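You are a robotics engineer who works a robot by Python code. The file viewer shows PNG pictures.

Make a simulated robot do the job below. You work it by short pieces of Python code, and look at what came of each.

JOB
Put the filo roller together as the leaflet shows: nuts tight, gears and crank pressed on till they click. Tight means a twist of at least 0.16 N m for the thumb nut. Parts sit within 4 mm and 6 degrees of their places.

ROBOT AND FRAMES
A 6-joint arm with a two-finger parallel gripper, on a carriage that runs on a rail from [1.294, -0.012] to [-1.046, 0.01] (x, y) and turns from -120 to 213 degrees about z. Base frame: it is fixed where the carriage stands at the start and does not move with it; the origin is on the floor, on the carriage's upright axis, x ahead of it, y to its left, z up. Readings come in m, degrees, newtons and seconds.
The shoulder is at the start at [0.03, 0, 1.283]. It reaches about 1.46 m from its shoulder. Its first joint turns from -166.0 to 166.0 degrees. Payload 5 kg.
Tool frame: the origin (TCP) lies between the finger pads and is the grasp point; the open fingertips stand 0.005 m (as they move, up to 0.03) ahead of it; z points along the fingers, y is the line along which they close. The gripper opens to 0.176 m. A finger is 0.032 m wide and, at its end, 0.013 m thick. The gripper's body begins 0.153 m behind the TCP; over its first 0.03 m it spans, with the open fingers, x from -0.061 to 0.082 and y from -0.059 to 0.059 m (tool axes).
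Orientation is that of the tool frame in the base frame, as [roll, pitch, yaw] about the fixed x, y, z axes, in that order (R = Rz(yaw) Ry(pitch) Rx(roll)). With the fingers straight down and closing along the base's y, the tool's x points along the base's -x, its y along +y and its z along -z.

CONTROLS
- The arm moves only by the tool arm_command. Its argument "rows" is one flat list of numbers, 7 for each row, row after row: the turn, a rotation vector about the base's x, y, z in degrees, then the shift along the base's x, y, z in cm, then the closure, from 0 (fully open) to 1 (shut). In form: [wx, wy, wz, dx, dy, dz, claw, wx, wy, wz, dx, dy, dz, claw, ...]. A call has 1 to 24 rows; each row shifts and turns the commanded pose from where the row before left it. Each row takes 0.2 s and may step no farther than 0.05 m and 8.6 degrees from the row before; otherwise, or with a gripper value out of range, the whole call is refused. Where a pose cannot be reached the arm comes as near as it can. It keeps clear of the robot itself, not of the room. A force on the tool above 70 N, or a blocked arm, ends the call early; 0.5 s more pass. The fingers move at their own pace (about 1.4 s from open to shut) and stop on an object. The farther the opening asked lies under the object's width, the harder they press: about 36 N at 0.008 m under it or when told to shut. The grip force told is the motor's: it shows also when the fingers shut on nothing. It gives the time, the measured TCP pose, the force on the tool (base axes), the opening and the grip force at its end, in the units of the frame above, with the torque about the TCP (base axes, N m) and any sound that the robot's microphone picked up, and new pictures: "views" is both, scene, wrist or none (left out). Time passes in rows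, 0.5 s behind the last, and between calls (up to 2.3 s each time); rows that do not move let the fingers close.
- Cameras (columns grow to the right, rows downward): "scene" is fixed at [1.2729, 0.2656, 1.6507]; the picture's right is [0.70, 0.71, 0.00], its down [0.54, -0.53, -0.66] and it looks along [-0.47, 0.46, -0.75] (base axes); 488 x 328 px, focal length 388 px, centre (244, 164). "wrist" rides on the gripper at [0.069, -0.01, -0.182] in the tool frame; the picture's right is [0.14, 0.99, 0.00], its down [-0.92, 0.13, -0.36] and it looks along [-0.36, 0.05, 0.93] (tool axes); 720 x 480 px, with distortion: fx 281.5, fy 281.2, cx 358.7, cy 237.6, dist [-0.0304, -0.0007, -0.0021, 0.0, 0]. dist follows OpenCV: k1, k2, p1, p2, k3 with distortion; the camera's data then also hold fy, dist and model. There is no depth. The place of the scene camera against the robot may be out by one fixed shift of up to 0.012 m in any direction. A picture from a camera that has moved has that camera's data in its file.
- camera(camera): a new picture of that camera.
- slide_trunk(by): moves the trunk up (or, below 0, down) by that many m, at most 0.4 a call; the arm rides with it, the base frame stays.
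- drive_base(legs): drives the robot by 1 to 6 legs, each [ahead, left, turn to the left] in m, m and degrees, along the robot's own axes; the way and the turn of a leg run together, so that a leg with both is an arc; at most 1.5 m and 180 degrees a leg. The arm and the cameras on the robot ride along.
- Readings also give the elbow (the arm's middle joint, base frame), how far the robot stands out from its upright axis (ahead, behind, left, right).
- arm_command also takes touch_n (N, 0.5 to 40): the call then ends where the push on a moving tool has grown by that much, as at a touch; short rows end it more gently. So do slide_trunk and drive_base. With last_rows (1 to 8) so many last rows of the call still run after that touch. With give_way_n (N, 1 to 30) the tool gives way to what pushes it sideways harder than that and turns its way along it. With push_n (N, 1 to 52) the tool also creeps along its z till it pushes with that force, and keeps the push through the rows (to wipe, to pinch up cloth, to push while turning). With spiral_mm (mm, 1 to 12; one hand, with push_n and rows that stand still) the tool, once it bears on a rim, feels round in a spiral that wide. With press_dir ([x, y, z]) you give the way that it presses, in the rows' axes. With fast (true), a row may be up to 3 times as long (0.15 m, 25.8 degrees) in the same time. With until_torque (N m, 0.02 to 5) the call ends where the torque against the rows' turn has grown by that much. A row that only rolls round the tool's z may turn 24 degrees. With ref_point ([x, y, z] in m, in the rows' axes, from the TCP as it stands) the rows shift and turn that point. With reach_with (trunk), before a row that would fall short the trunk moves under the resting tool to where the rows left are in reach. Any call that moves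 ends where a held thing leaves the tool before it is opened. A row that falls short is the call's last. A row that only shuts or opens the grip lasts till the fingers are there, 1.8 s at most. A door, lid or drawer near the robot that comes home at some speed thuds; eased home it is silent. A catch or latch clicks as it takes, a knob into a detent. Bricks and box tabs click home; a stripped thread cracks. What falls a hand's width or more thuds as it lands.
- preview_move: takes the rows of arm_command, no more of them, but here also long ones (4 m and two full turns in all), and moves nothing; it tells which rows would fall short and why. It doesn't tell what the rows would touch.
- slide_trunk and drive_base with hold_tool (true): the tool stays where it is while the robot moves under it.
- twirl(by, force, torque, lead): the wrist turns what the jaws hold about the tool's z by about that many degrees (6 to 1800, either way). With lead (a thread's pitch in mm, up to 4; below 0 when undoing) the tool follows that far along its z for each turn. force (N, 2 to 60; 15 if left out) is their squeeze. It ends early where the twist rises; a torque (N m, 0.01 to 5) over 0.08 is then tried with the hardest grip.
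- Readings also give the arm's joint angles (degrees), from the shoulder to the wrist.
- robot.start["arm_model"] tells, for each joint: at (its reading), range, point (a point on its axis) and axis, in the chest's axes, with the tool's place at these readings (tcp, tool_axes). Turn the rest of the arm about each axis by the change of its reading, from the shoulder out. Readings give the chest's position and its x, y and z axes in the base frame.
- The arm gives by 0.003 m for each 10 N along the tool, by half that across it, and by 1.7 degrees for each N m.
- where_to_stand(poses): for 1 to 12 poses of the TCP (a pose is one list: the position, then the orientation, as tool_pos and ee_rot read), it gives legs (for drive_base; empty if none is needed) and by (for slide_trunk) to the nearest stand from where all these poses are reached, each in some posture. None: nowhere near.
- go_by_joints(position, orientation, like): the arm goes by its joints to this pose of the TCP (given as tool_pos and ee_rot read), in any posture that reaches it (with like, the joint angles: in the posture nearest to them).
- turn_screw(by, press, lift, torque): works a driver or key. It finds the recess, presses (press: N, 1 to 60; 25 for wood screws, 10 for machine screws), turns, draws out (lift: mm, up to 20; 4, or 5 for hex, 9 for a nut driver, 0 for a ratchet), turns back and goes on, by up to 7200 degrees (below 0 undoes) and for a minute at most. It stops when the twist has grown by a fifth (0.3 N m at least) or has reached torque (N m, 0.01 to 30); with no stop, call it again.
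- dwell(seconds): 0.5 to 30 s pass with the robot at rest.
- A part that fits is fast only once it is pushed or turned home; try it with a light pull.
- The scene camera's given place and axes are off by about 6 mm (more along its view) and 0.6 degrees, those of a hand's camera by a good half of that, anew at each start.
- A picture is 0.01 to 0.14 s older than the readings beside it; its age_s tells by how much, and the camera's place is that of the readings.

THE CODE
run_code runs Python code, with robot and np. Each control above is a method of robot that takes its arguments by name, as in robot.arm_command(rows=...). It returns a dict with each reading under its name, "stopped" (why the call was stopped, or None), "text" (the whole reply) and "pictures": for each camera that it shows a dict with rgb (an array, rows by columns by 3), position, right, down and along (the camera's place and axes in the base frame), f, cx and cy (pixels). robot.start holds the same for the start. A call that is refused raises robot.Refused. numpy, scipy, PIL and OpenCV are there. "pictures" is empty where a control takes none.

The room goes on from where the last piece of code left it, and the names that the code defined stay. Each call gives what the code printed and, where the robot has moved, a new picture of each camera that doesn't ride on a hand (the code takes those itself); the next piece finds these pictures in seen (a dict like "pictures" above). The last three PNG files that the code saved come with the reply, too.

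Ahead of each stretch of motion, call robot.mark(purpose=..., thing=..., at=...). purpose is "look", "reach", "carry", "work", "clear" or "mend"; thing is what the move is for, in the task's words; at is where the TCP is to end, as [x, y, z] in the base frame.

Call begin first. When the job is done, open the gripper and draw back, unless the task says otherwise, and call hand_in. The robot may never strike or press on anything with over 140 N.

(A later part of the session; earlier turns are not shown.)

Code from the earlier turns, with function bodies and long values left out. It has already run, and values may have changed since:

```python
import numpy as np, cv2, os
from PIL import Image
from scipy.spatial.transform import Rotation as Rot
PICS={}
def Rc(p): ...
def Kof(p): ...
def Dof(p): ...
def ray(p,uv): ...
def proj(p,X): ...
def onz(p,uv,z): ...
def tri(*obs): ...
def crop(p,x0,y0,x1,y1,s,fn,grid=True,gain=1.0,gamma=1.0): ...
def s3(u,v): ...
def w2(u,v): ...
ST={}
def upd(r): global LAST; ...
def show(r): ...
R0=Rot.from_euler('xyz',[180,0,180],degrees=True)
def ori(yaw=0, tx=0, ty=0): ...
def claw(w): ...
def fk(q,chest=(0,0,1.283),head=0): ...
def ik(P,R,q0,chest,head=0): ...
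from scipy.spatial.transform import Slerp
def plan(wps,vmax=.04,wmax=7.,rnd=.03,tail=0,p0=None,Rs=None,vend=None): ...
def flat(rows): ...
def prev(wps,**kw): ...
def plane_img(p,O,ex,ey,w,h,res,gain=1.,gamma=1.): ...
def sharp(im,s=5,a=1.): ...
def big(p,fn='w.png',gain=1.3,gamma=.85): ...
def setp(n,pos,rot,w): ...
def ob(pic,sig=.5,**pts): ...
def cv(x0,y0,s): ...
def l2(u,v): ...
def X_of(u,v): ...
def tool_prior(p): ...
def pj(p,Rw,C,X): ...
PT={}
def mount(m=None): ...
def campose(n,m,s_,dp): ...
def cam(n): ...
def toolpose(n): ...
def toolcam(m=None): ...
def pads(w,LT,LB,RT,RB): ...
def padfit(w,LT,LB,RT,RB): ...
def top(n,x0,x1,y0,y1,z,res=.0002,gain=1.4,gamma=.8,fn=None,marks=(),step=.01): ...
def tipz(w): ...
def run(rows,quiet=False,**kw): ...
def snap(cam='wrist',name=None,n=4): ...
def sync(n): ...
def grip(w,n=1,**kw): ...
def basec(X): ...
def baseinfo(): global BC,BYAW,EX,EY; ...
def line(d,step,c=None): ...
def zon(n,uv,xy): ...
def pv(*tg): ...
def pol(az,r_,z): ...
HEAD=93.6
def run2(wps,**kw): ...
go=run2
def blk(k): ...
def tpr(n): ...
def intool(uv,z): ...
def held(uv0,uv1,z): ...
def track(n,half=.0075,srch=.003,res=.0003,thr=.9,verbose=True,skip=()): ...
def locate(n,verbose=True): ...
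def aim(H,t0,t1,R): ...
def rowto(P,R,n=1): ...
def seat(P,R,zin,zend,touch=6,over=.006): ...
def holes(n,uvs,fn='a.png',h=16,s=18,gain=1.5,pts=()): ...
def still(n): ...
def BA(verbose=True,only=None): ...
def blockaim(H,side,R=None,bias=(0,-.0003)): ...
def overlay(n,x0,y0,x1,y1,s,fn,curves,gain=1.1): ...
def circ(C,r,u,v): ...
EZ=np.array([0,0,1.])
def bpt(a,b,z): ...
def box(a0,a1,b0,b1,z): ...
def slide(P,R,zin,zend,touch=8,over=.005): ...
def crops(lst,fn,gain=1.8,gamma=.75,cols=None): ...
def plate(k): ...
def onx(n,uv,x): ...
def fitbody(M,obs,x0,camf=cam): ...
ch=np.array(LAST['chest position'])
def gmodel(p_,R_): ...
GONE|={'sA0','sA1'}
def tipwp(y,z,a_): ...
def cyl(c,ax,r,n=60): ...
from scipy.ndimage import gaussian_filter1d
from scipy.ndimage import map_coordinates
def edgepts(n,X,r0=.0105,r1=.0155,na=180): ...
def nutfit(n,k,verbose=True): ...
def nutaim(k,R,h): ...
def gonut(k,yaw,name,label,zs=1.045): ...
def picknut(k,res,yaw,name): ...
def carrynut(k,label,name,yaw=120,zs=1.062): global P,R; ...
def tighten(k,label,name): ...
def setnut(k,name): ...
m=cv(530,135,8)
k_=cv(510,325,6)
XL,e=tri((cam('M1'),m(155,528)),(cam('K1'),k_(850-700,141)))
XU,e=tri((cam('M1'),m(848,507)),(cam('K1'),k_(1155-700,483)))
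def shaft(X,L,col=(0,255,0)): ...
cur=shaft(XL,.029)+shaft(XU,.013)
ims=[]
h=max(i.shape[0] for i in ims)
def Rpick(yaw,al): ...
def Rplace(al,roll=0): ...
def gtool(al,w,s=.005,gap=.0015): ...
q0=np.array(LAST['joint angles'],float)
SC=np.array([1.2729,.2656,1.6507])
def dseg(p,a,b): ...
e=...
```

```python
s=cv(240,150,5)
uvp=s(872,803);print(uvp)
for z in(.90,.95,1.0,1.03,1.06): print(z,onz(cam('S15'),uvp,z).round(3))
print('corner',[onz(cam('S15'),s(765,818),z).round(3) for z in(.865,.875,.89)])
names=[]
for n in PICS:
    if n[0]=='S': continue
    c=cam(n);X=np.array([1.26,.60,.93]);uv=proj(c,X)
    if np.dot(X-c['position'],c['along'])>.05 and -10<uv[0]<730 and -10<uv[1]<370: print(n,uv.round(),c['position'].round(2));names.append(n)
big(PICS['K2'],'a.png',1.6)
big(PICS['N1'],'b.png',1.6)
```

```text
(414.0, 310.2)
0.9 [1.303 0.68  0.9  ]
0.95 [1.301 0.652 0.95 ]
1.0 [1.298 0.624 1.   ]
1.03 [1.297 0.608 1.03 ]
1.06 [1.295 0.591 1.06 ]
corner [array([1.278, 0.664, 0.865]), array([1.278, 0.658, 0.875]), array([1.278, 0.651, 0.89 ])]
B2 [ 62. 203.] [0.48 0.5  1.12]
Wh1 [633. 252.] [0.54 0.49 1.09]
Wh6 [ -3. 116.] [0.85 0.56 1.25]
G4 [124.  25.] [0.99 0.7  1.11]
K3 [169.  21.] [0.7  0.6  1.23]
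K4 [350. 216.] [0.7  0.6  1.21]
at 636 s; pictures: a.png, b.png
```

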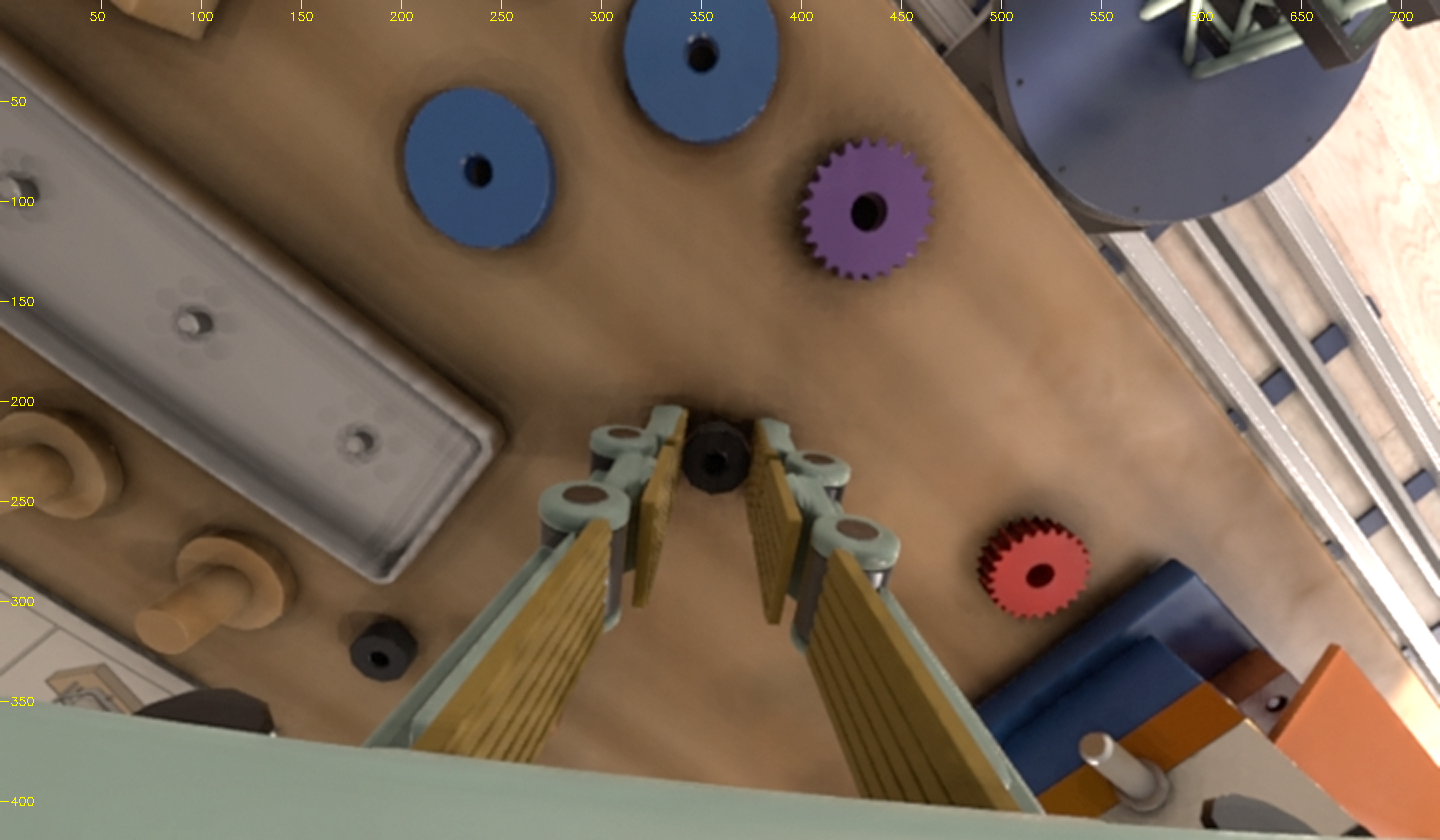

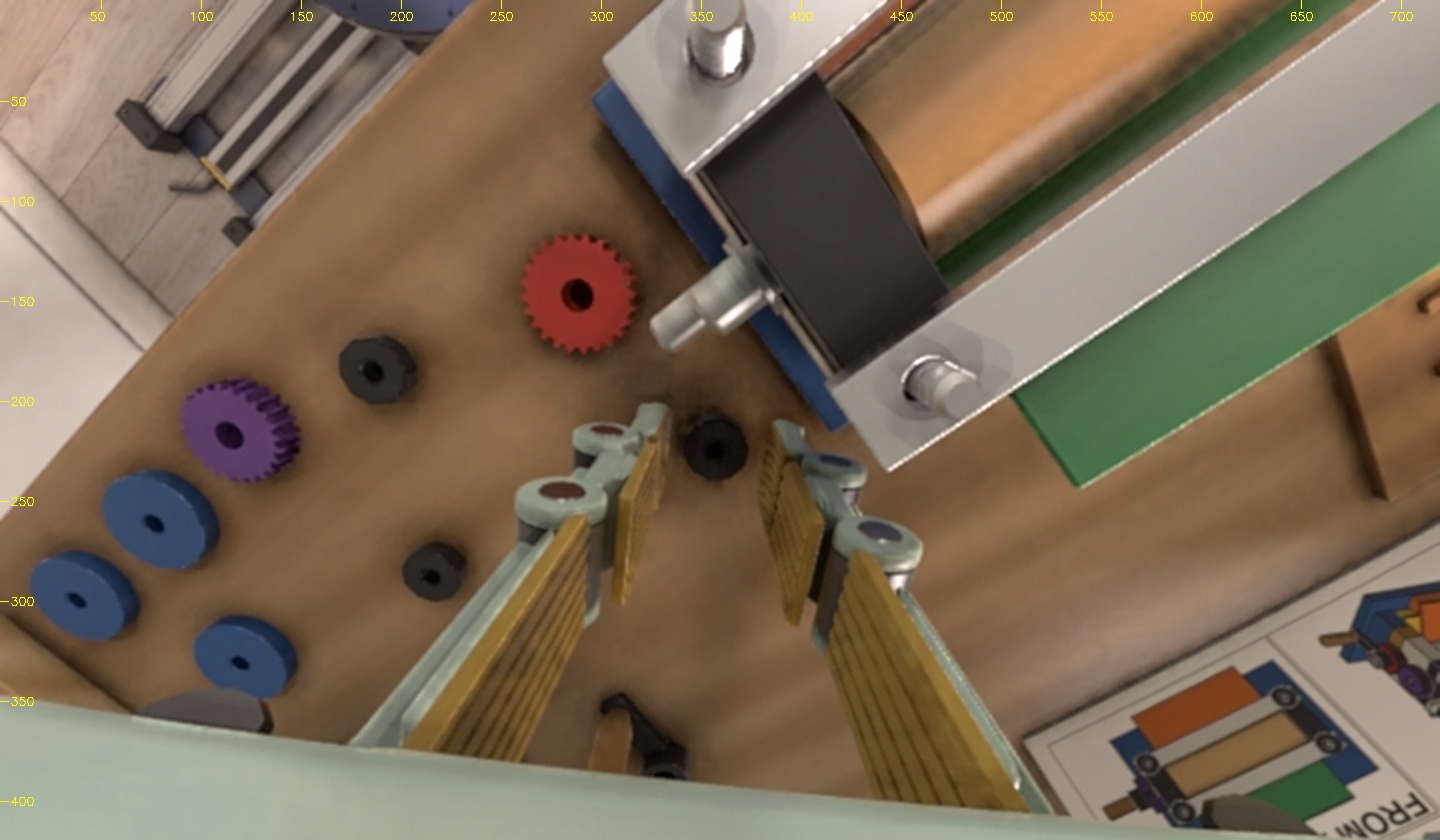

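```python
X,e=tri((cam('K1'),(116,32)),(cam('S15'),s(765,818)));print('base corner',X,e)
X,e=tri((cam('K1'),(90,22)),(cam('K2'),(70,10)));print(X,e)
ims=[]
for n in['N1','M1','M2','K1']:
    ims.append(top(n,1.2,1.4,.50,.72,.868,res=.0006,gain=2,step=.04))
Image.fromarray(np.hstack(ims)).save('a.png')
# wrist size from a scene picture with the arm in view
Sn='S15';c=cam(Sn);q=np.array(LAST['joint angles'],float);Pp,Rr,pts=fk(q,ch,HEAD)
W=pts[5];v=W-c['position'];v/=np.linalg.norm(v);u1=np.cross(v,[0,0,1.]);u1/=np.linalg.norm(u1);u2=np.cross(v,u1)
overlay(Sn,140,0,330,200,5,'b.png',[(circ(W,.06,u1,u2),(0,255,0)),(circ(pts[6],.06,[1,0,0],[0,1,0]),(255,255,0))],1.6);print(W,pts[6],proj(c,W))
```

```text
base corner [1.27654457 0.66018535 0.85822068] [6.3, 6.3]
[1.27832296 0.65721395 0.87196401] [1.2, 1.2]
[0.84548883 0.59499147 1.3518836 ] [0.8448716  0.59558817 1.28188886] [206.15497519  18.72540279]
at 636 s; pictures: a.png, b.png
```

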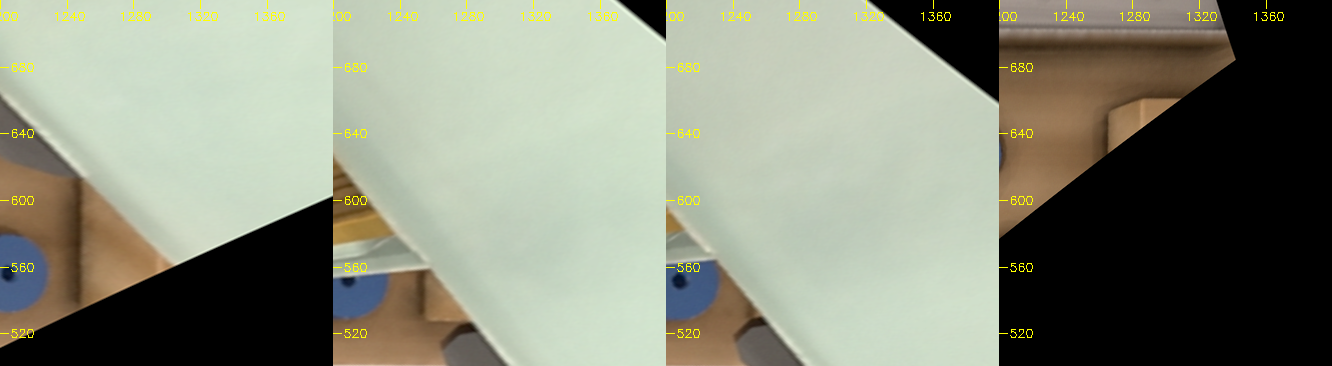

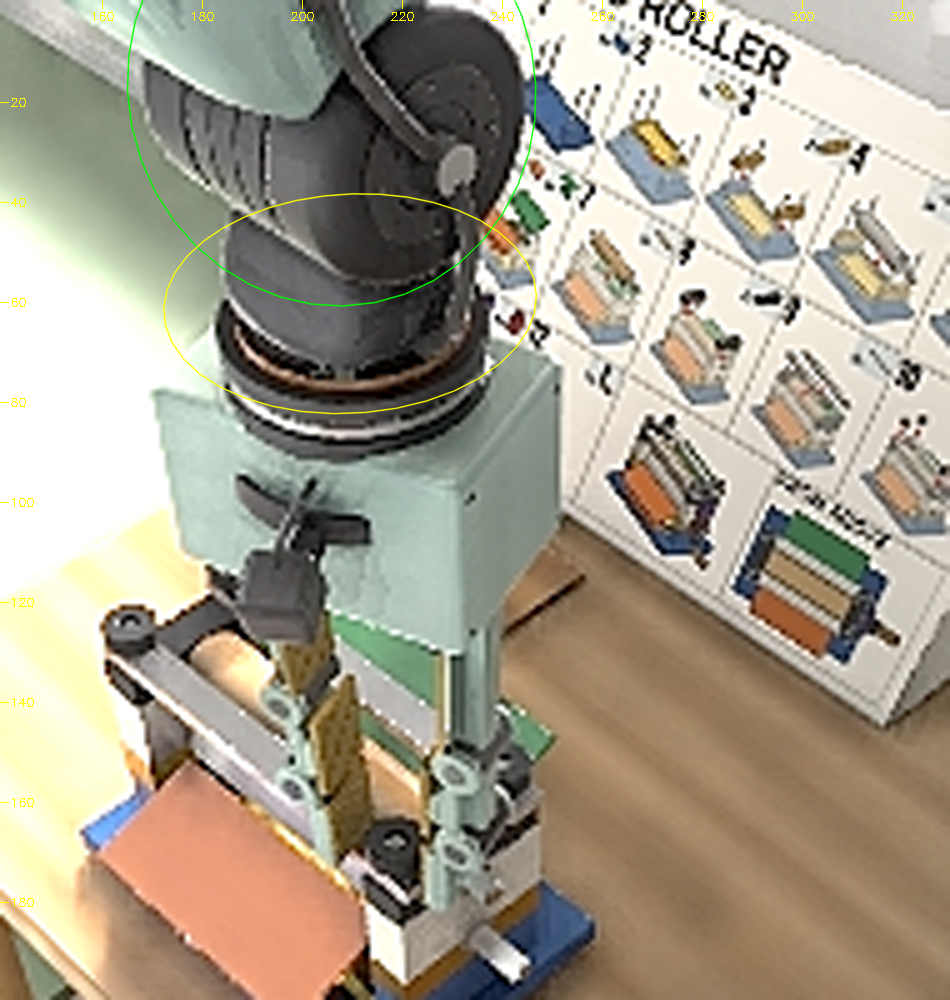

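```python
def gearfit(n,C,u,v,col,verbose=True,r=.0212,wfun=None):
    """centre and tooth phase of a 24-tooth face through C spanned by u,v"""
    c=cam(n);im=PICS[n]['rgb'].astype(float)
    g=(im[...,0]-im[...,1])/(im.sum(2)+30) if col=='red' else (im[...,2]-im[...,1])/(im.sum(2)+30)
    a=np.linspace(0,2*np.pi,480,endpoint=False);u=np.array(u,float);v=np.array(v,float)
    D=np.outer(np.cos(a),u)+np.outer(np.sin(a),v);uv=proj(c,C+r*D);s=map_coordinates(g,[uv[:,1],uv[:,0]],order=3)
    view=C-c['position'];view-=np.cross(u,v)*np.dot(view,np.cross(u,v));view/=np.linalg.norm(view)
    w=np.clip(D@view+.2,0,1) if wfun is None else wfun(a)
    s=s-gaussian_filter1d(s,15,mode='wrap');z=np.sum(w*s*np.exp(24j*a));ph=np.degrees(np.angle(z))/24%15
    if verbose: print(n,col,'tooth at %.1f (mod 15) amp %.3f'%(ph,abs(z)/w.sum()))
    return ph
for n in['N1','M1','M2','K1']: gearfit(n,PT['red']+[0,.0003,0],[1,0,0],[0,1,0],'red')
for n in['K1','K2','N1']: gearfit(n,PT['purple'],[1,0,0],[0,1,0],'purple')
AL=35;g,A=gtool(AL,.044,s=.004);print(g)
POST=np.array([1.295,.593,1.056])
def sim(wps,q0=None,p0=None,Rs=None,every=3,**kw):
    rows=plan(wps,p0=p0,Rs=Rs,**kw);p=ST['p'].copy() if p0 is None else np.array(p0);R_=ST['R'] if Rs is None else Rs;q=np.array(LAST['joint angles'] if q0 is None else q0,float);dm=9
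    for i,r_ in enumerate(rows):
        p=p+np.array(r_[3:6])/100;R_=Rot.from_rotvec(np.radians(r_[:3]))*R_;qn,e=ik(p,R_,q,ch,HEAD);W=fk(qn,ch,HEAD)[2][5]
        d=dseg(W,POST,POST-[0,0,.2]);dm=min(dm,d)
        if i%every==0 or i==len(rows)-1 or e>1: print(i,p.round(3),qn,e,'dq %.0f'%np.abs(qn-q).max(),'post %.3f'%d)
        q=qn
    print('rows',len(rows),'min post %.3f'%dm);return p,R_,q
RG=Rpick(180,AL);PG=np.r_[PT['red'][:2],.849]+[0,.0003,0]-RG.apply(g);dz=RG.apply([0,0,1]);print(PG)
p=ST['p']
w1=[([p[0],p[1],1.052],None,None),([.95,.60,1.035],Rpick(150,12),claw(.056)),(PG-dz*.06,RG,claw(.056)),(PG-dz*.024,RG,claw(.056))]
e1=sim(w1,vmax=.03,wmax=7.5,rnd=.02,vend=.2)
RP=Rplace(AL);PP=XL+EX*.008-RP.apply(g);print(PP)
Rmid=Rot.from_euler('y',45,degrees=True)*ori(90)
w2=[(PG-dz*.03+[0,0,.008],RG,None),([.965,.615,.955],Rmid,None),(PP+[.012,0,.004],RP,None),(PP,RP,None)]
e2=sim(w2,q0=e1[2],p0=PG,Rs=RG,vmax=.03,wmax=8.4,rnd=.02,vend=.25)
```

```text
N1 red tooth at 9.1 (mod 15) amp 0.019
M1 red tooth at 9.2 (mod 15) amp 0.026
M2 red tooth at 10.6 (mod 15) amp 0.032
K1 red tooth at 10.2 (mod 15) amp 0.005
K1 purple tooth at 5.4 (mod 15) amp 0.029
K2 purple tooth at 4.3 (mod 15) amp 0.035
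N1 purple tooth at 4.1 (mod 15) amp 0.017
[0.01358376 0.         0.03348668]
[0.9217202  0.60104368 0.88422201]
0 [0.843 0.598 1.03 ] [  3.1  22.1   0.  126.    1.   31.4 -18.9] 0.0 dq 1 post 0.544
3 [0.882 0.599 1.046] [  8.8  20.2   0.  126.9   7.7  30.2 -45.1] 0.0 dq 13 post 0.508
6 [0.937 0.6   1.037] [ 17.7  21.4   0.  127.3  20.9  29.5 -87.1] 0.0 dq 14 post 0.435
9 [0.953 0.6   0.989] [  25.9   28.7    0.   125.8   39.7   36.1 -130. ] 0.0 dq 13 post 0.325
12 [0.952 0.601 0.931] [  30.3   39.1    0.   120.9   44.4   47.1 -155.3] 0.0 dq 6 post 0.212
15 [0.935 0.601 0.904] [  29.    41.1    0.   122.    47.6   44.6 -158.1] 0.0 dq 1 post 0.208
rows 16 min post 0.208
[0.93249067 0.63032716 0.92640425]
0 [0.927 0.601 0.895] [  28.3   41.8    0.   122.5   49.    43.6 -159.2] 0.0 dq 1 post 0.210
3 [0.94  0.603 0.917] [  29.6   40.9    0.   120.3   45.2   47.9 -140. ] 0.0 dq 9 post 0.204
6 [0.951 0.607 0.934] [  31.1   41.1    0.   117.7   43.3   52.9 -114.3] 0.0 dq 8 post 0.192
9 [0.957 0.611 0.944] [ 32.5  41.7   0.  116.3  43.8  56.4 -90.8] 0.0 dq 8 post 0.177
12 [0.96  0.615 0.948] [ 33.7  42.2   0.  116.1  46.   58.2 -68.6] 0.0 dq 7 post 0.164
15 [0.959 0.619 0.947] [ 33.8  43.8   0.  114.   45.   61.4 -43.4] 0.0 dq 8 post 0.152
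18 [0.954 0.623 0.942] [ 33.9  45.7   0.  112.7  45.8  64.  -19.8] 0.0 dq 8 post 0.137
21 [0.948 0.627 0.935] [ 34.2  47.5   0.  112.4  47.9  65.7   2.6] 0.0 dq 7 post 0.120
24 [0.939 0.63  0.928] [ 34.1  48.5   0.  113.   50.4  65.8  17.4] 0.0 dq 2 post 0.112
25 [0.932 0.63  0.926] [ 33.7  48.5   0.  113.4  50.9  65.4  17.1] 0.0 dq 0 post 0.116
rows 26 min post 0.112
at 636 s; pictures: none, as the robot has not moved
```

```python
RG=Rpick(182,AL);PG=np.r_[PT['red'][:2],.849]+[0,.0003,0]-RG.apply(g);dz=RG.apply([0,0,1])
robot.mark(purpose='reach',thing='red gear',at=list(map(float,PG)))
p=ST['p']
w1=[([p[0],p[1],1.052],None,None),([.95,.60,1.035],Rpick(150,12),claw(.056)),(PG-dz*.06,RG,claw(.056)),(PG-dz*.024,RG,claw(.056))]
r=go(w1,vmax=.03,wmax=7.5,rnd=.02,vend=.2)
snap('wrist','Q1');track('Q1');big(PICS['Q1'])
X=PT['red'];top('Q1',X[0]-.03,X[0]+.03,X[1]-.03,X[1]+.03,X[2],res=.0001,gain=2,marks=[X],fn='a.png');
```

```text
t 639.8 stop None pos [0.9355, 0.6021, 0.9041] rot [179.8, 34.8, 1.7] F [0.0, 0.1, -0.3] T [0.03, 0.01, -0.01] w 0.0555 g 0.0 J [28.6, 41.2, 0.0, 121.2, 45.6, 45.2, -157.4]
   | joints allow a turn about the tool's z of: [330.0, -10.0]
   reading-plan mm [0.  0.3 0.2] deg [-0.16 -0.21 -0.19] est [935.5 601.9 903.9]
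Q1 marks {'red': 0.6} dp [ 0.2 -0.3 -0.2]
Q1 tool [936.1 601.3 903.4] [-178.51   -1.17   34.82]
at 640 s; pictures: scene, w.png, a.png
```

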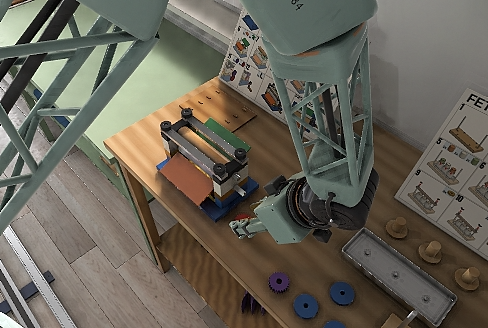

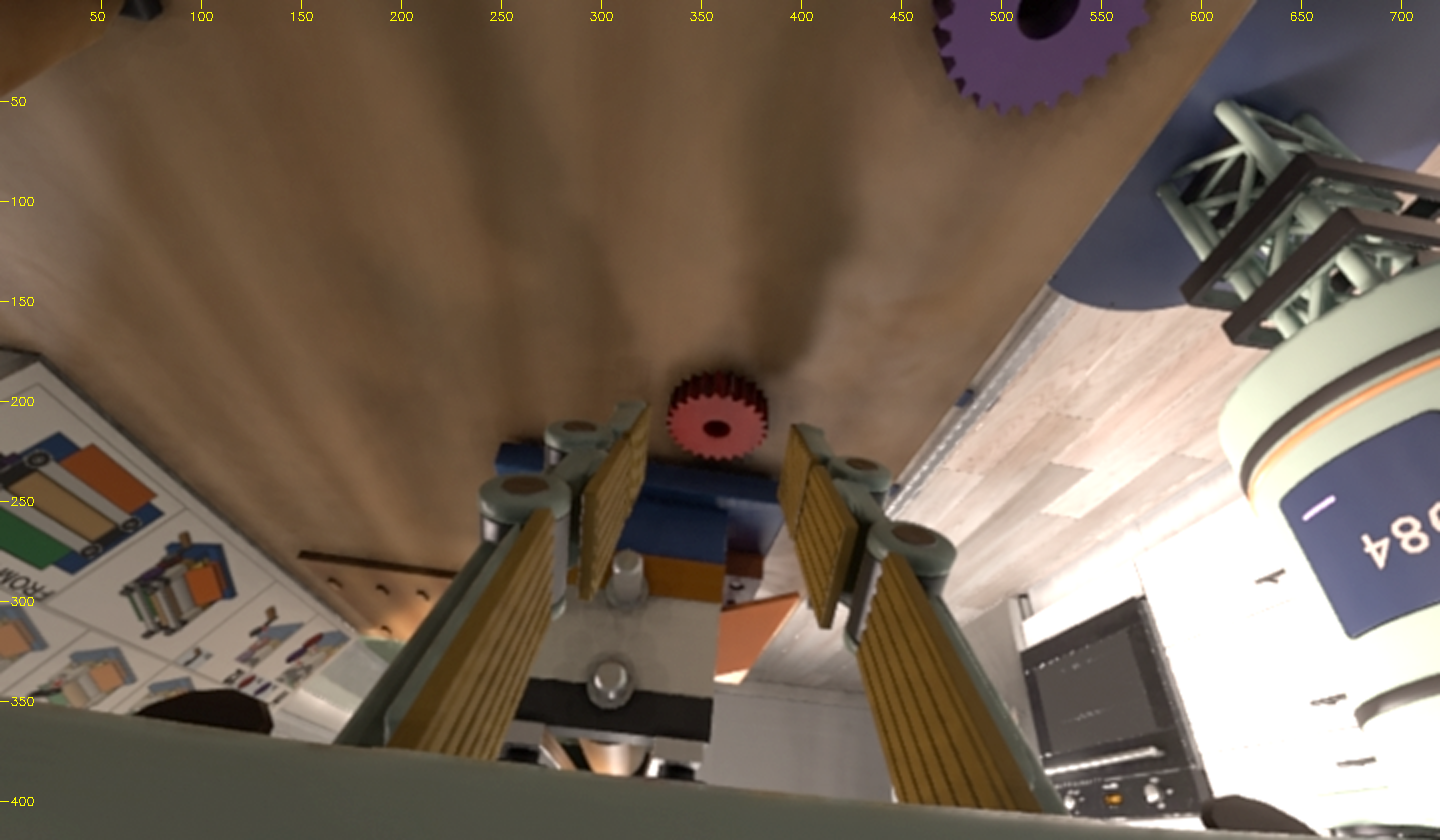

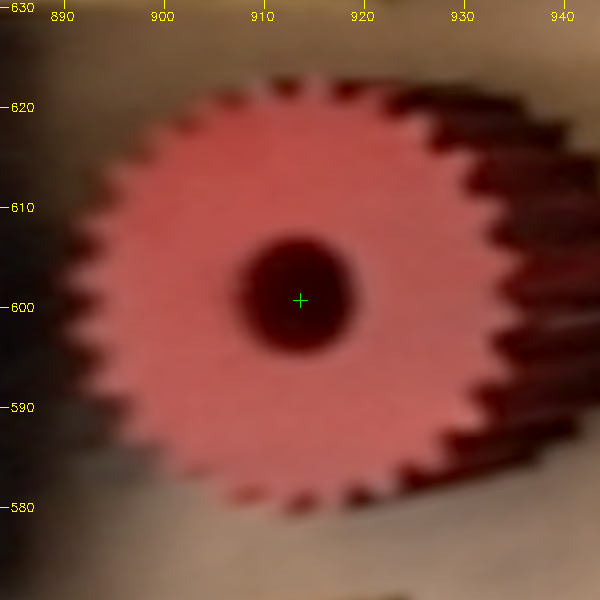

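```python
sync('Q1')
holes('Q1',[tuple(proj(cam('Q1'),XL)),tuple(proj(cam('Q1'),XU))],gain=2,h=16,s=16,pts=[XL,XU],fn='b.png');print(proj(cam('Q1'),XL),proj(cam('Q1'),XU))
rows=rowto(PG-dz*.010,RG,2)+line(dz*.010,.0034)
r=run(rows,touch_n=6,quiet=True);print(r['stopped'],r['contact_force'])
r=grip(.03);GONE.add('red')
snap('wrist','Q2');track('Q2');sync('Q2');big(PICS['Q2'])
tp,tR=toolpose('Q2');Cg=tp+tR.apply(g-A*.0138)
overlay('Q2',315,170,405,250,10,'a.png',[(circ(Cg,.006,[1,0,0],[0,1,0]),(0,255,0)),(circ(Cg,.0222,[1,0,0],[0,1,0]),(0,255,0))],2)
```

```text
[313.34901434 279.68552848] [304.43006763 337.80639159]
None [-0.7, 0.3, 0.1]
t 642.2 stop None pos [0.9219, 0.6026, 0.8836] rot [-179.9, 35.1, 2.4] F [0.0, 0.4, 0.0] T [-0.01, -0.02, -0.02] w 0.0404 g 35.9 J [27.6, 42.9, 0.0, 121.9, 48.3, 43.7, -160.4]
   | mean force: [0.16, 0.15, -0.04]
   | joints allow a turn about the tool's z of: [330.0, -10.0]
   reading-plan mm [ 0.1  1.  -0.5] deg [0.06 0.08 0.26] est [921.8 601.9 884. ]
Q2 tool [923.3 602.3 884.3] [-178.19   -1.23   35.01]
at 642 s; pictures: scene, b.png, w.png, a.png
```

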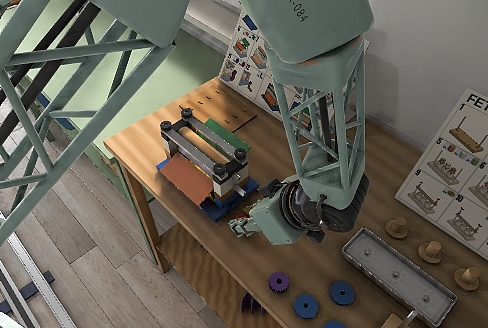

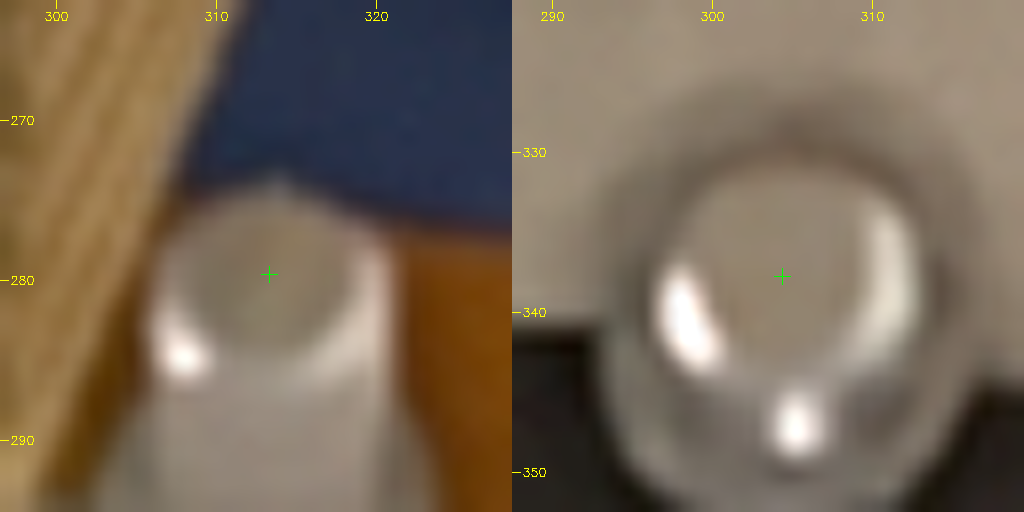

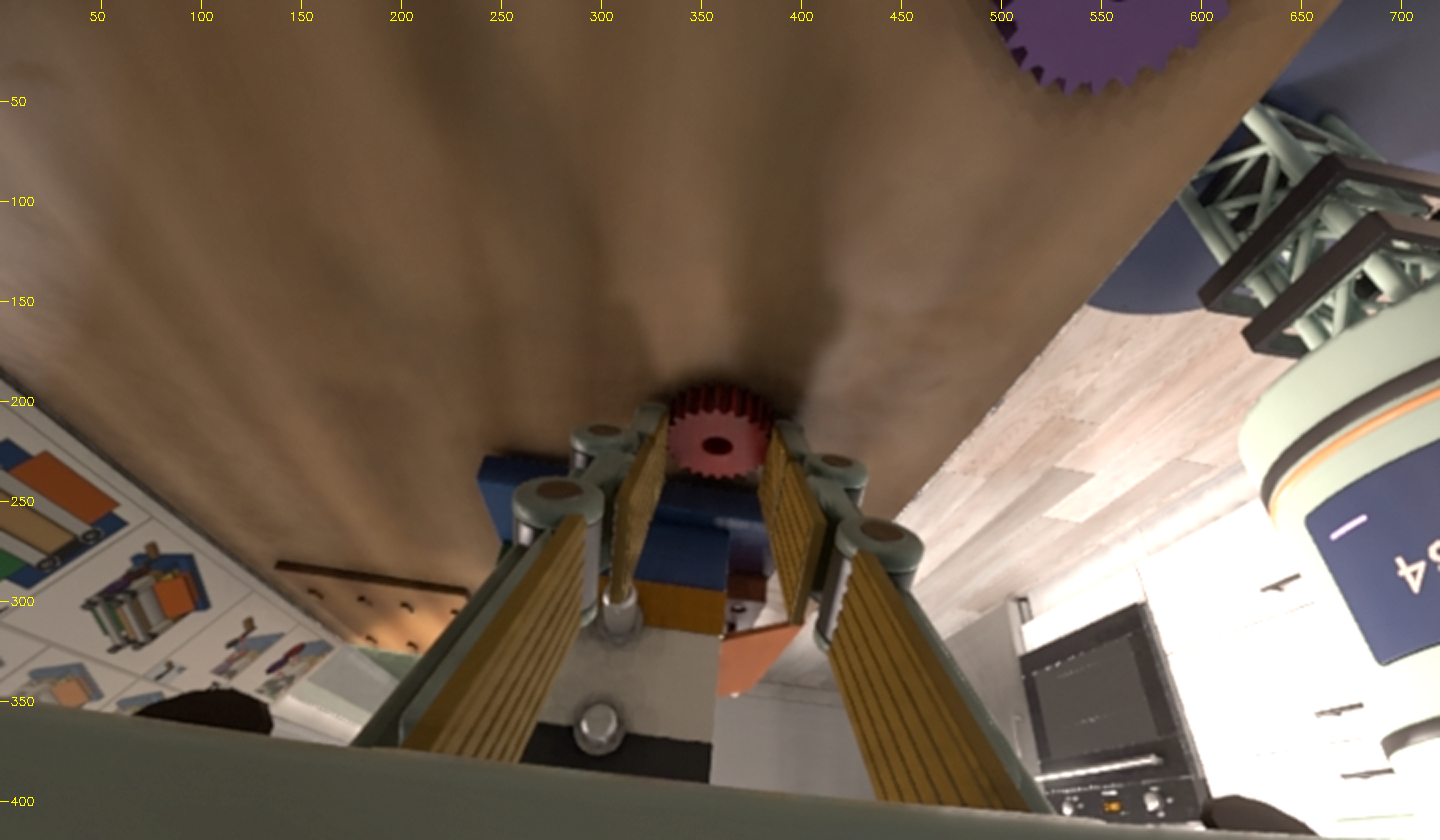

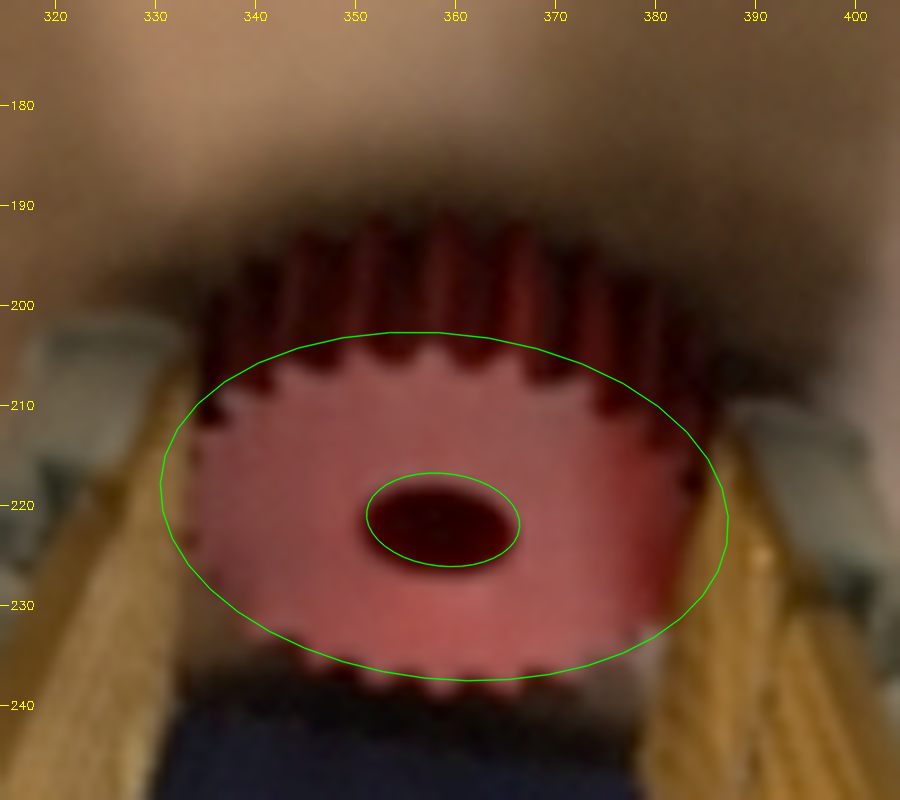

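```python
ob('Q1',sig=.3,shL=cv(297,263,16)(265,275),shU=cv(288,321,16)(783-512,272));locate('Q1')
u=proj(cam('Q2'),XU);print(u)
holes('Q2',[tuple(u),(358,222)],gain=2,h=16,s=16,pts=[XU,PT['red']],fn='b.png')
print(onz(cam('Q1'),(357.7,214.2),.8628))
holes('Q1',[(358,214)],gain=2,h=16,s=16,pts=[PT['red']],fn='a.png')
```

```text
Q1 marks {'red': 0.5, 'shL': 0.2, 'shU': 0.2} dp [ 0.3 -0.4 -0.1]
Q1 tool [936.3 601.2 903.5] [-178.51   -1.17   34.82]
[300.05613939 360.25477869]
[0.91313326 0.60123158 0.8628    ]
at 642 s; pictures: b.png, a.png
```

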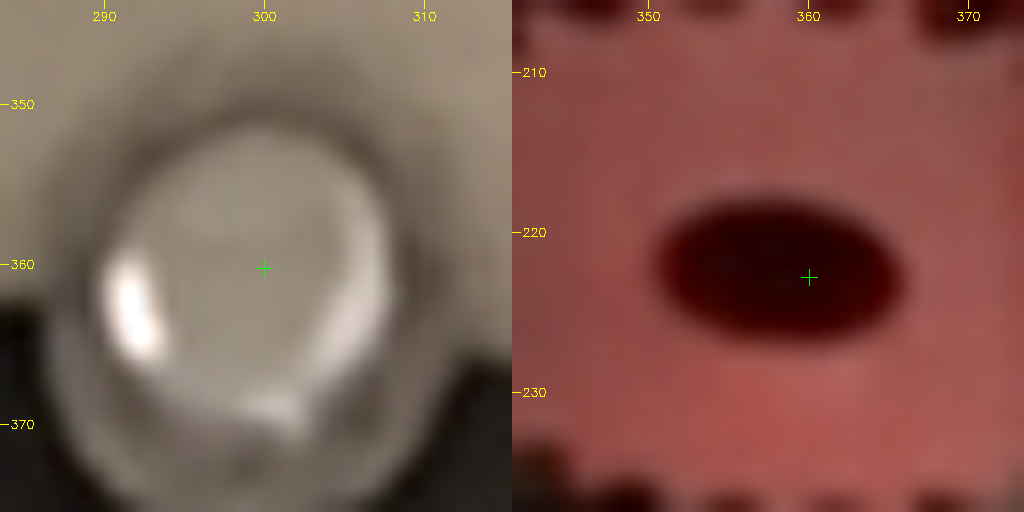

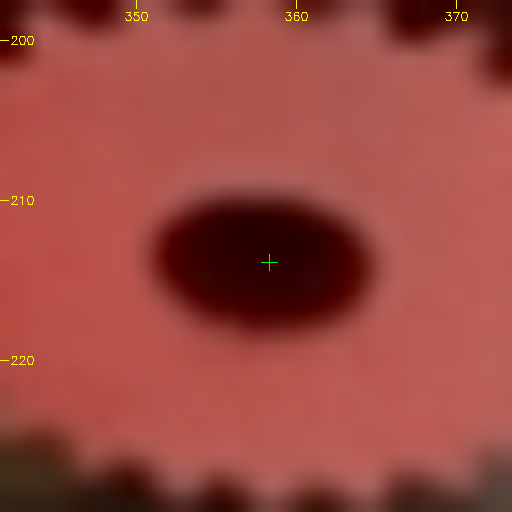

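```python
ob('Q2',sig=.4,shU=cv(284,344,16)(248,268));locate('Q2');sync('Q2')
tp,tR=toolpose('Q2')
uvh=cv(342,206,16)(779-512,272);Xh=onz(cam('Q2'),uvh,.8628);print(uvh,Xh)
gT=tR.inv().apply(Xh-tp);AT=tR.inv().apply([0,0,-1.]);gB=gT+AT*.0138;print(gT*1e3,gB*1e3,AT,g*1e3)
def Rfor(AT,al,roll=0):
    R_=Rplace(al,roll);a=R_.apply(AT);w=np.cross(a,-EX);return Rot.from_rotvec(w)*R_
RP=Rfor(AT,AL);PP=XL+EX*.007-RP.apply(gB);print(PP,(RP*Rplace(AL).inv()).as_rotvec()*57.3)
robot.mark(purpose='carry',thing='red gear',at=list(map(float,XL-EX*.031-RP.apply(gB))))
Rmid=Rot.from_euler('y',45,degrees=True)*ori(90)
p=ST['p']
w2=[(p-dz*.025+[0,0,.012],None,None),([.965,.615,.955],Rmid,None),(PP+[.012,0,.004],RP,None),(PP,RP,None)]
rows=plan(w2,vmax=.03,wmax=8.5,rnd=.02,vend=.3);print(len(rows))
print(robot.preview_move(rows=flat(rows[:24]))['text'])
```

```text
Q2 marks {'shU': 0.2} dp [-0.  -0.6 -0.1]
Q2 tool [923.2 601.8 884.2] [-178.18   -1.22   35.01]
(358.21875, 222.53125) [0.9138373  0.60172148 0.8628    ]
[ 4.57063521 -0.27395411 22.88887809] [12.49172472 -0.2633645  34.18915369] [5.73991994e-01 7.67362867e-04 8.18860551e-01] [13.58375648  0.         33.48668262]
[0.93143272 0.63061001 0.92771957] [ 0.0002064  -0.02908465  0.04396989]
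26
every row is in reach
at 642 s; pictures: scene
```

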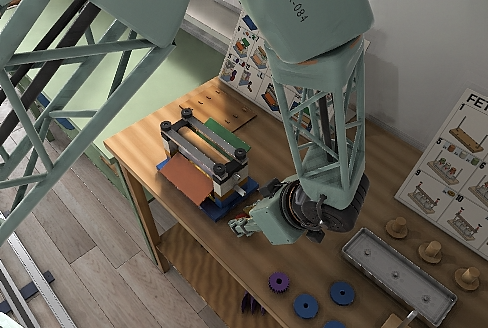

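```python
R1=Slerp([0,1],Rot.concatenate([ST['R'],Rmid]))(.06)
w2=[(p-dz*.025+[0,0,.012],R1,None),([.965,.615,.955],Rmid,None),(PP+[.004,0,.0],RP,None)]
rows=plan(w2,vmax=.03,wmax=8.55,rnd=.02,vend=.4);print(len(rows))
r=go(w2,vmax=.03,wmax=8.55,rnd=.02,vend=.4)
snap('wrist','Q3');track('Q3');big(PICS['Q3'])
tp,tR=toolpose('Q3');Cg=tp+tR.apply(gT);Cb=tp+tR.apply(gB);print((Cb-XL)*1e3)
overlay('Q3',315,130,415,250,8,'a.png',[(circ(Cg,.006,EY,EZ),(0,255,0)),(circ(Cg,.0222,EY,EZ),(0,255,0))]+shaft(XL,.0305,(0,255,255))+shaft(XU,.0138,(0,255,255)),1.5)
```

```text
24
t 647.5 stop None pos [0.9333, 0.631, 0.9296] rot [179.4, -54.9, -178.9] F [0.0, -0.5, 0.5] T [0.0, -0.04, -0.02] w 0.0404 g 35.3 J [33.6, 48.3, 0.0, 113.4, 50.8, 65.5, 16.9]
   | joints allow a turn about the tool's z of: [150.0, -190.0]
   reading-plan mm [-2.1  0.4  1.9] deg [ 0.35 -0.07  0.16] est [934.9 630.7 928.2]
Q3 tool [934.7 631.3 928.3] [ 0.48 -0.35 55.  ]
[10.28887668  0.72591508  0.63441474]
at 647 s; pictures: scene, w.png, a.png
```

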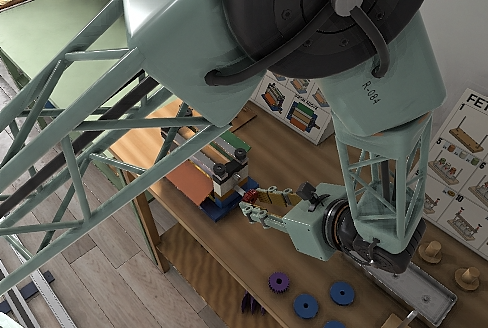

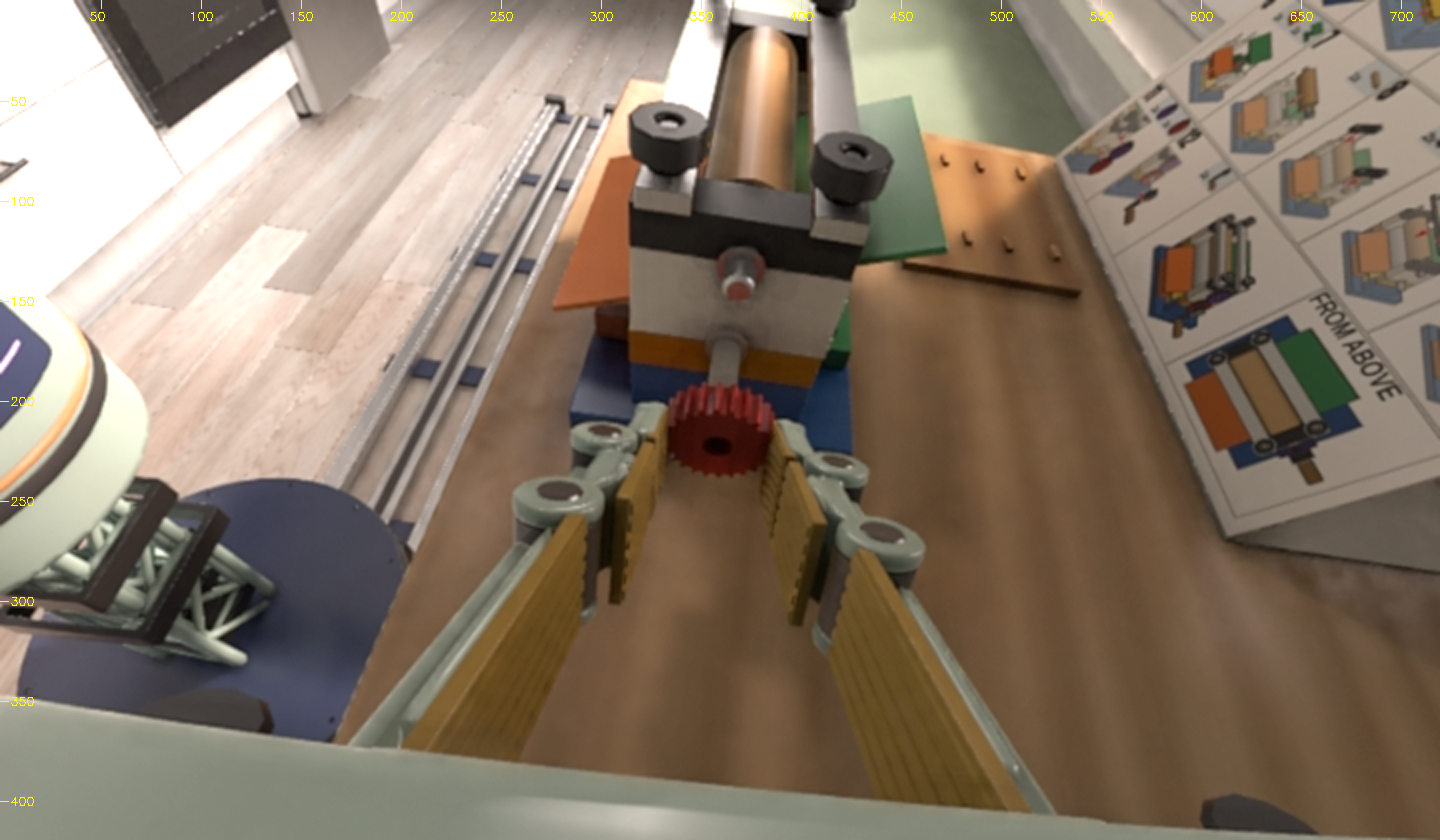

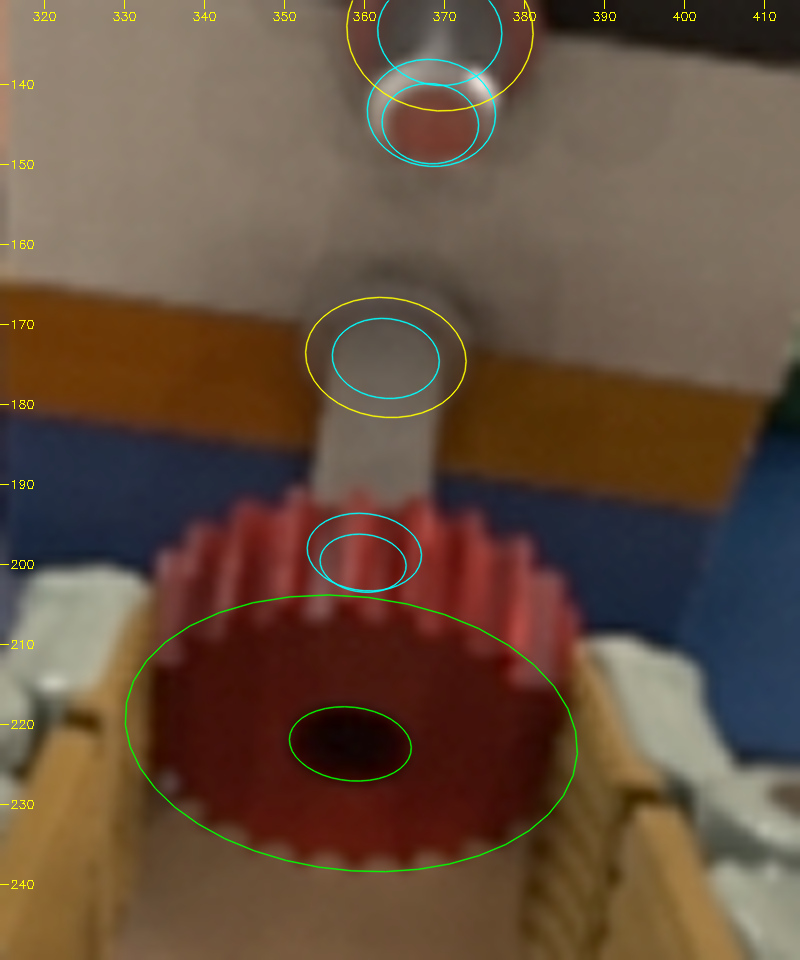

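```python
ob('Q3',sig=.3,shU=cv(315,130,8)(435,126));locate('Q3');sync('Q3')
tp,tR=toolpose('Q3');print((tp+tR.apply(gB)-XL)*1e3)
def where(n,X,gB):
    tp,tR=toolpose(n);d=tp+tR.apply(gB)-X;o=np.array([np.dot(d,EX),np.dot(d,EY),d[2]]);print(n,'inner face from shaft end (along, y, z) mm',(o*1e3).round(1));return o
rows=rowto(XL+EX*.003-RP.apply(gB),RP,2)+line(-EX*.008,.0016)+line(-EX*.026,.0026)
r=run(rows,touch_n=7)
snap('wrist','Q4');track('Q4');where('Q4',XL,gB)
tp,tR=toolpose('Q4');Cg=tp+tR.apply(gT)
overlay('Q4',315,130,415,250,8,'a.png',[(circ(Cg,.006,EY,EZ),(0,255,0))]+shaft(XL,.0305,(0,255,255))+shaft(XU,.0138,(0,255,255)),1.8)
```

```text
Q3 marks {'shU': 0.1} dp [-0.1 -0.5  0.1]
Q3 tool [934.6 630.8 928.4] [ 0.49 -0.35 55.  ]
[10.19398856  0.23595092  0.73258553]
t 651.2 stop None pos [0.8937, 0.6318, 0.9294] rot [-179.4, -55.0, -179.9] F [1.2, -1.2, 2.7] T [-0.01, 0.04, 0.03] w 0.0404 g 35.5 J [30.7, 47.7, 0.0, 115.6, 53.5, 64.0, 16.9]
   | joints allow a turn about the tool's z of: [150.0, -190.0]
   reading-plan mm [0.3 1.5 1.7] deg [-0.34  0.03  0.14] est [893.5 630.7 928.1]
Q4 tool [894.2 631.6 927.8] [ 0.15 -0.61 54.97]
Q4 inner face from shaft end (along, y, z) mm [-30.2   1.1   0.1]
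at 651 s; pictures: scene, a.png
```

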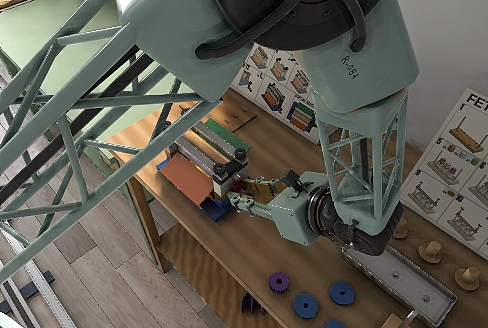

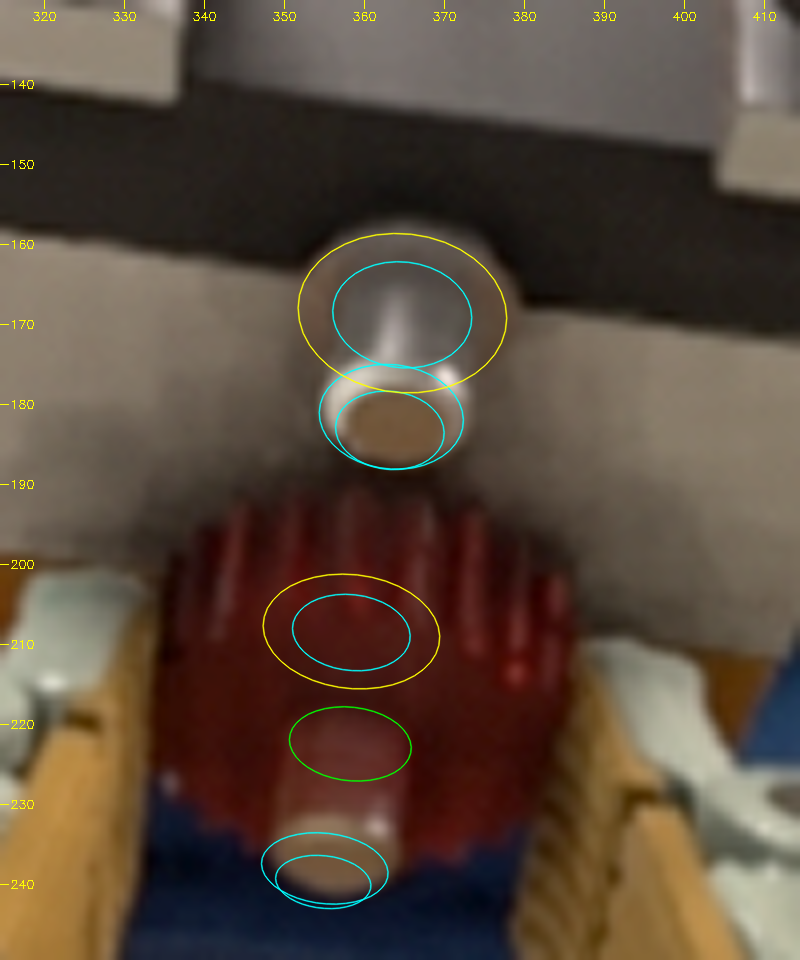

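```python
robot.mark(purpose='work',thing='red gear',at=[float(v) for v in ST['p']-EX*.003])
r=run(still(4),push_n=22,press_dir=[float(v) for v in -EX]);print(r['text'])
snap('wrist','Q5');track('Q5');where('Q5',XL,gB)
tp,tR=toolpose('Q5');Cg=tp+tR.apply(gT)
overlay('Q5',315,130,415,250,8,'a.png',[(circ(Cg,.006,EY,EZ),(0,255,0))]+shaft(XL,.0305,(0,255,255))+shaft(XU,.0138,(0,255,255)),1.8)
```

```text
t 652.3 stop None pos [0.8904, 0.629, 0.9273] rot [-179.5, -54.8, -179.9] F [21.7, -0.5, 3.0] T [0.02, -0.05, -0.04] w 0.0404 g 35.3 J [30.3, 47.5, 0.0, 116.0, 53.9, 63.5, 16.7]
   | mean force: [12.27, -1.51, 3.95]
   | joints allow a turn about the tool's z of: [150.0, -180.0]
   | heard: snap
   reading-plan mm [-3.1 -1.7 -0.8] deg [-0.2  -0.18  0.02] est [890.4 629.  927.3]
time: 652.3
tool_pos: [0.8904, 0.629, 0.9273]
ee_rot: [-179.5, -54.8, -179.9]
contact_force: [21.7, -0.5, 3.0]
mean force: [12.27, -1.51, 3.95]
torque: [0.02, -0.05, -0.04]
width: 0.0404
grip_force: 35.3
joint angles: [30.3, 47.5, 0.0, 116.0, 53.9, 63.5, 16.7]
elbow: [1.0826, 0.4769, 1.5599]
joints allow a turn about the tool's z of: [150.0, -180.0]
trunk travel left (down, up): [-0.12, 0.23]
robot x, y, heading: [0.8523, -0.0041, 93.7]
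stands out: [0.689, 0.247, 2.134, 0.678]
chest position: [0.8545, -0.0067, 1.1538]
chest axes: [[-0.0605, 0.9982, 0.0002], [-0.9982, -0.0605, 0.0007], [0.0008, -0.0001, 1.0]]
heard: snap
Q5 tool [891.4 629.9 928.2] [ 0.07 -0.64 54.79]
Q5 inner face from shaft end (along, y, z) mm [-33.   -0.5   0.4]
at 652 s; pictures: scene, a.png
```

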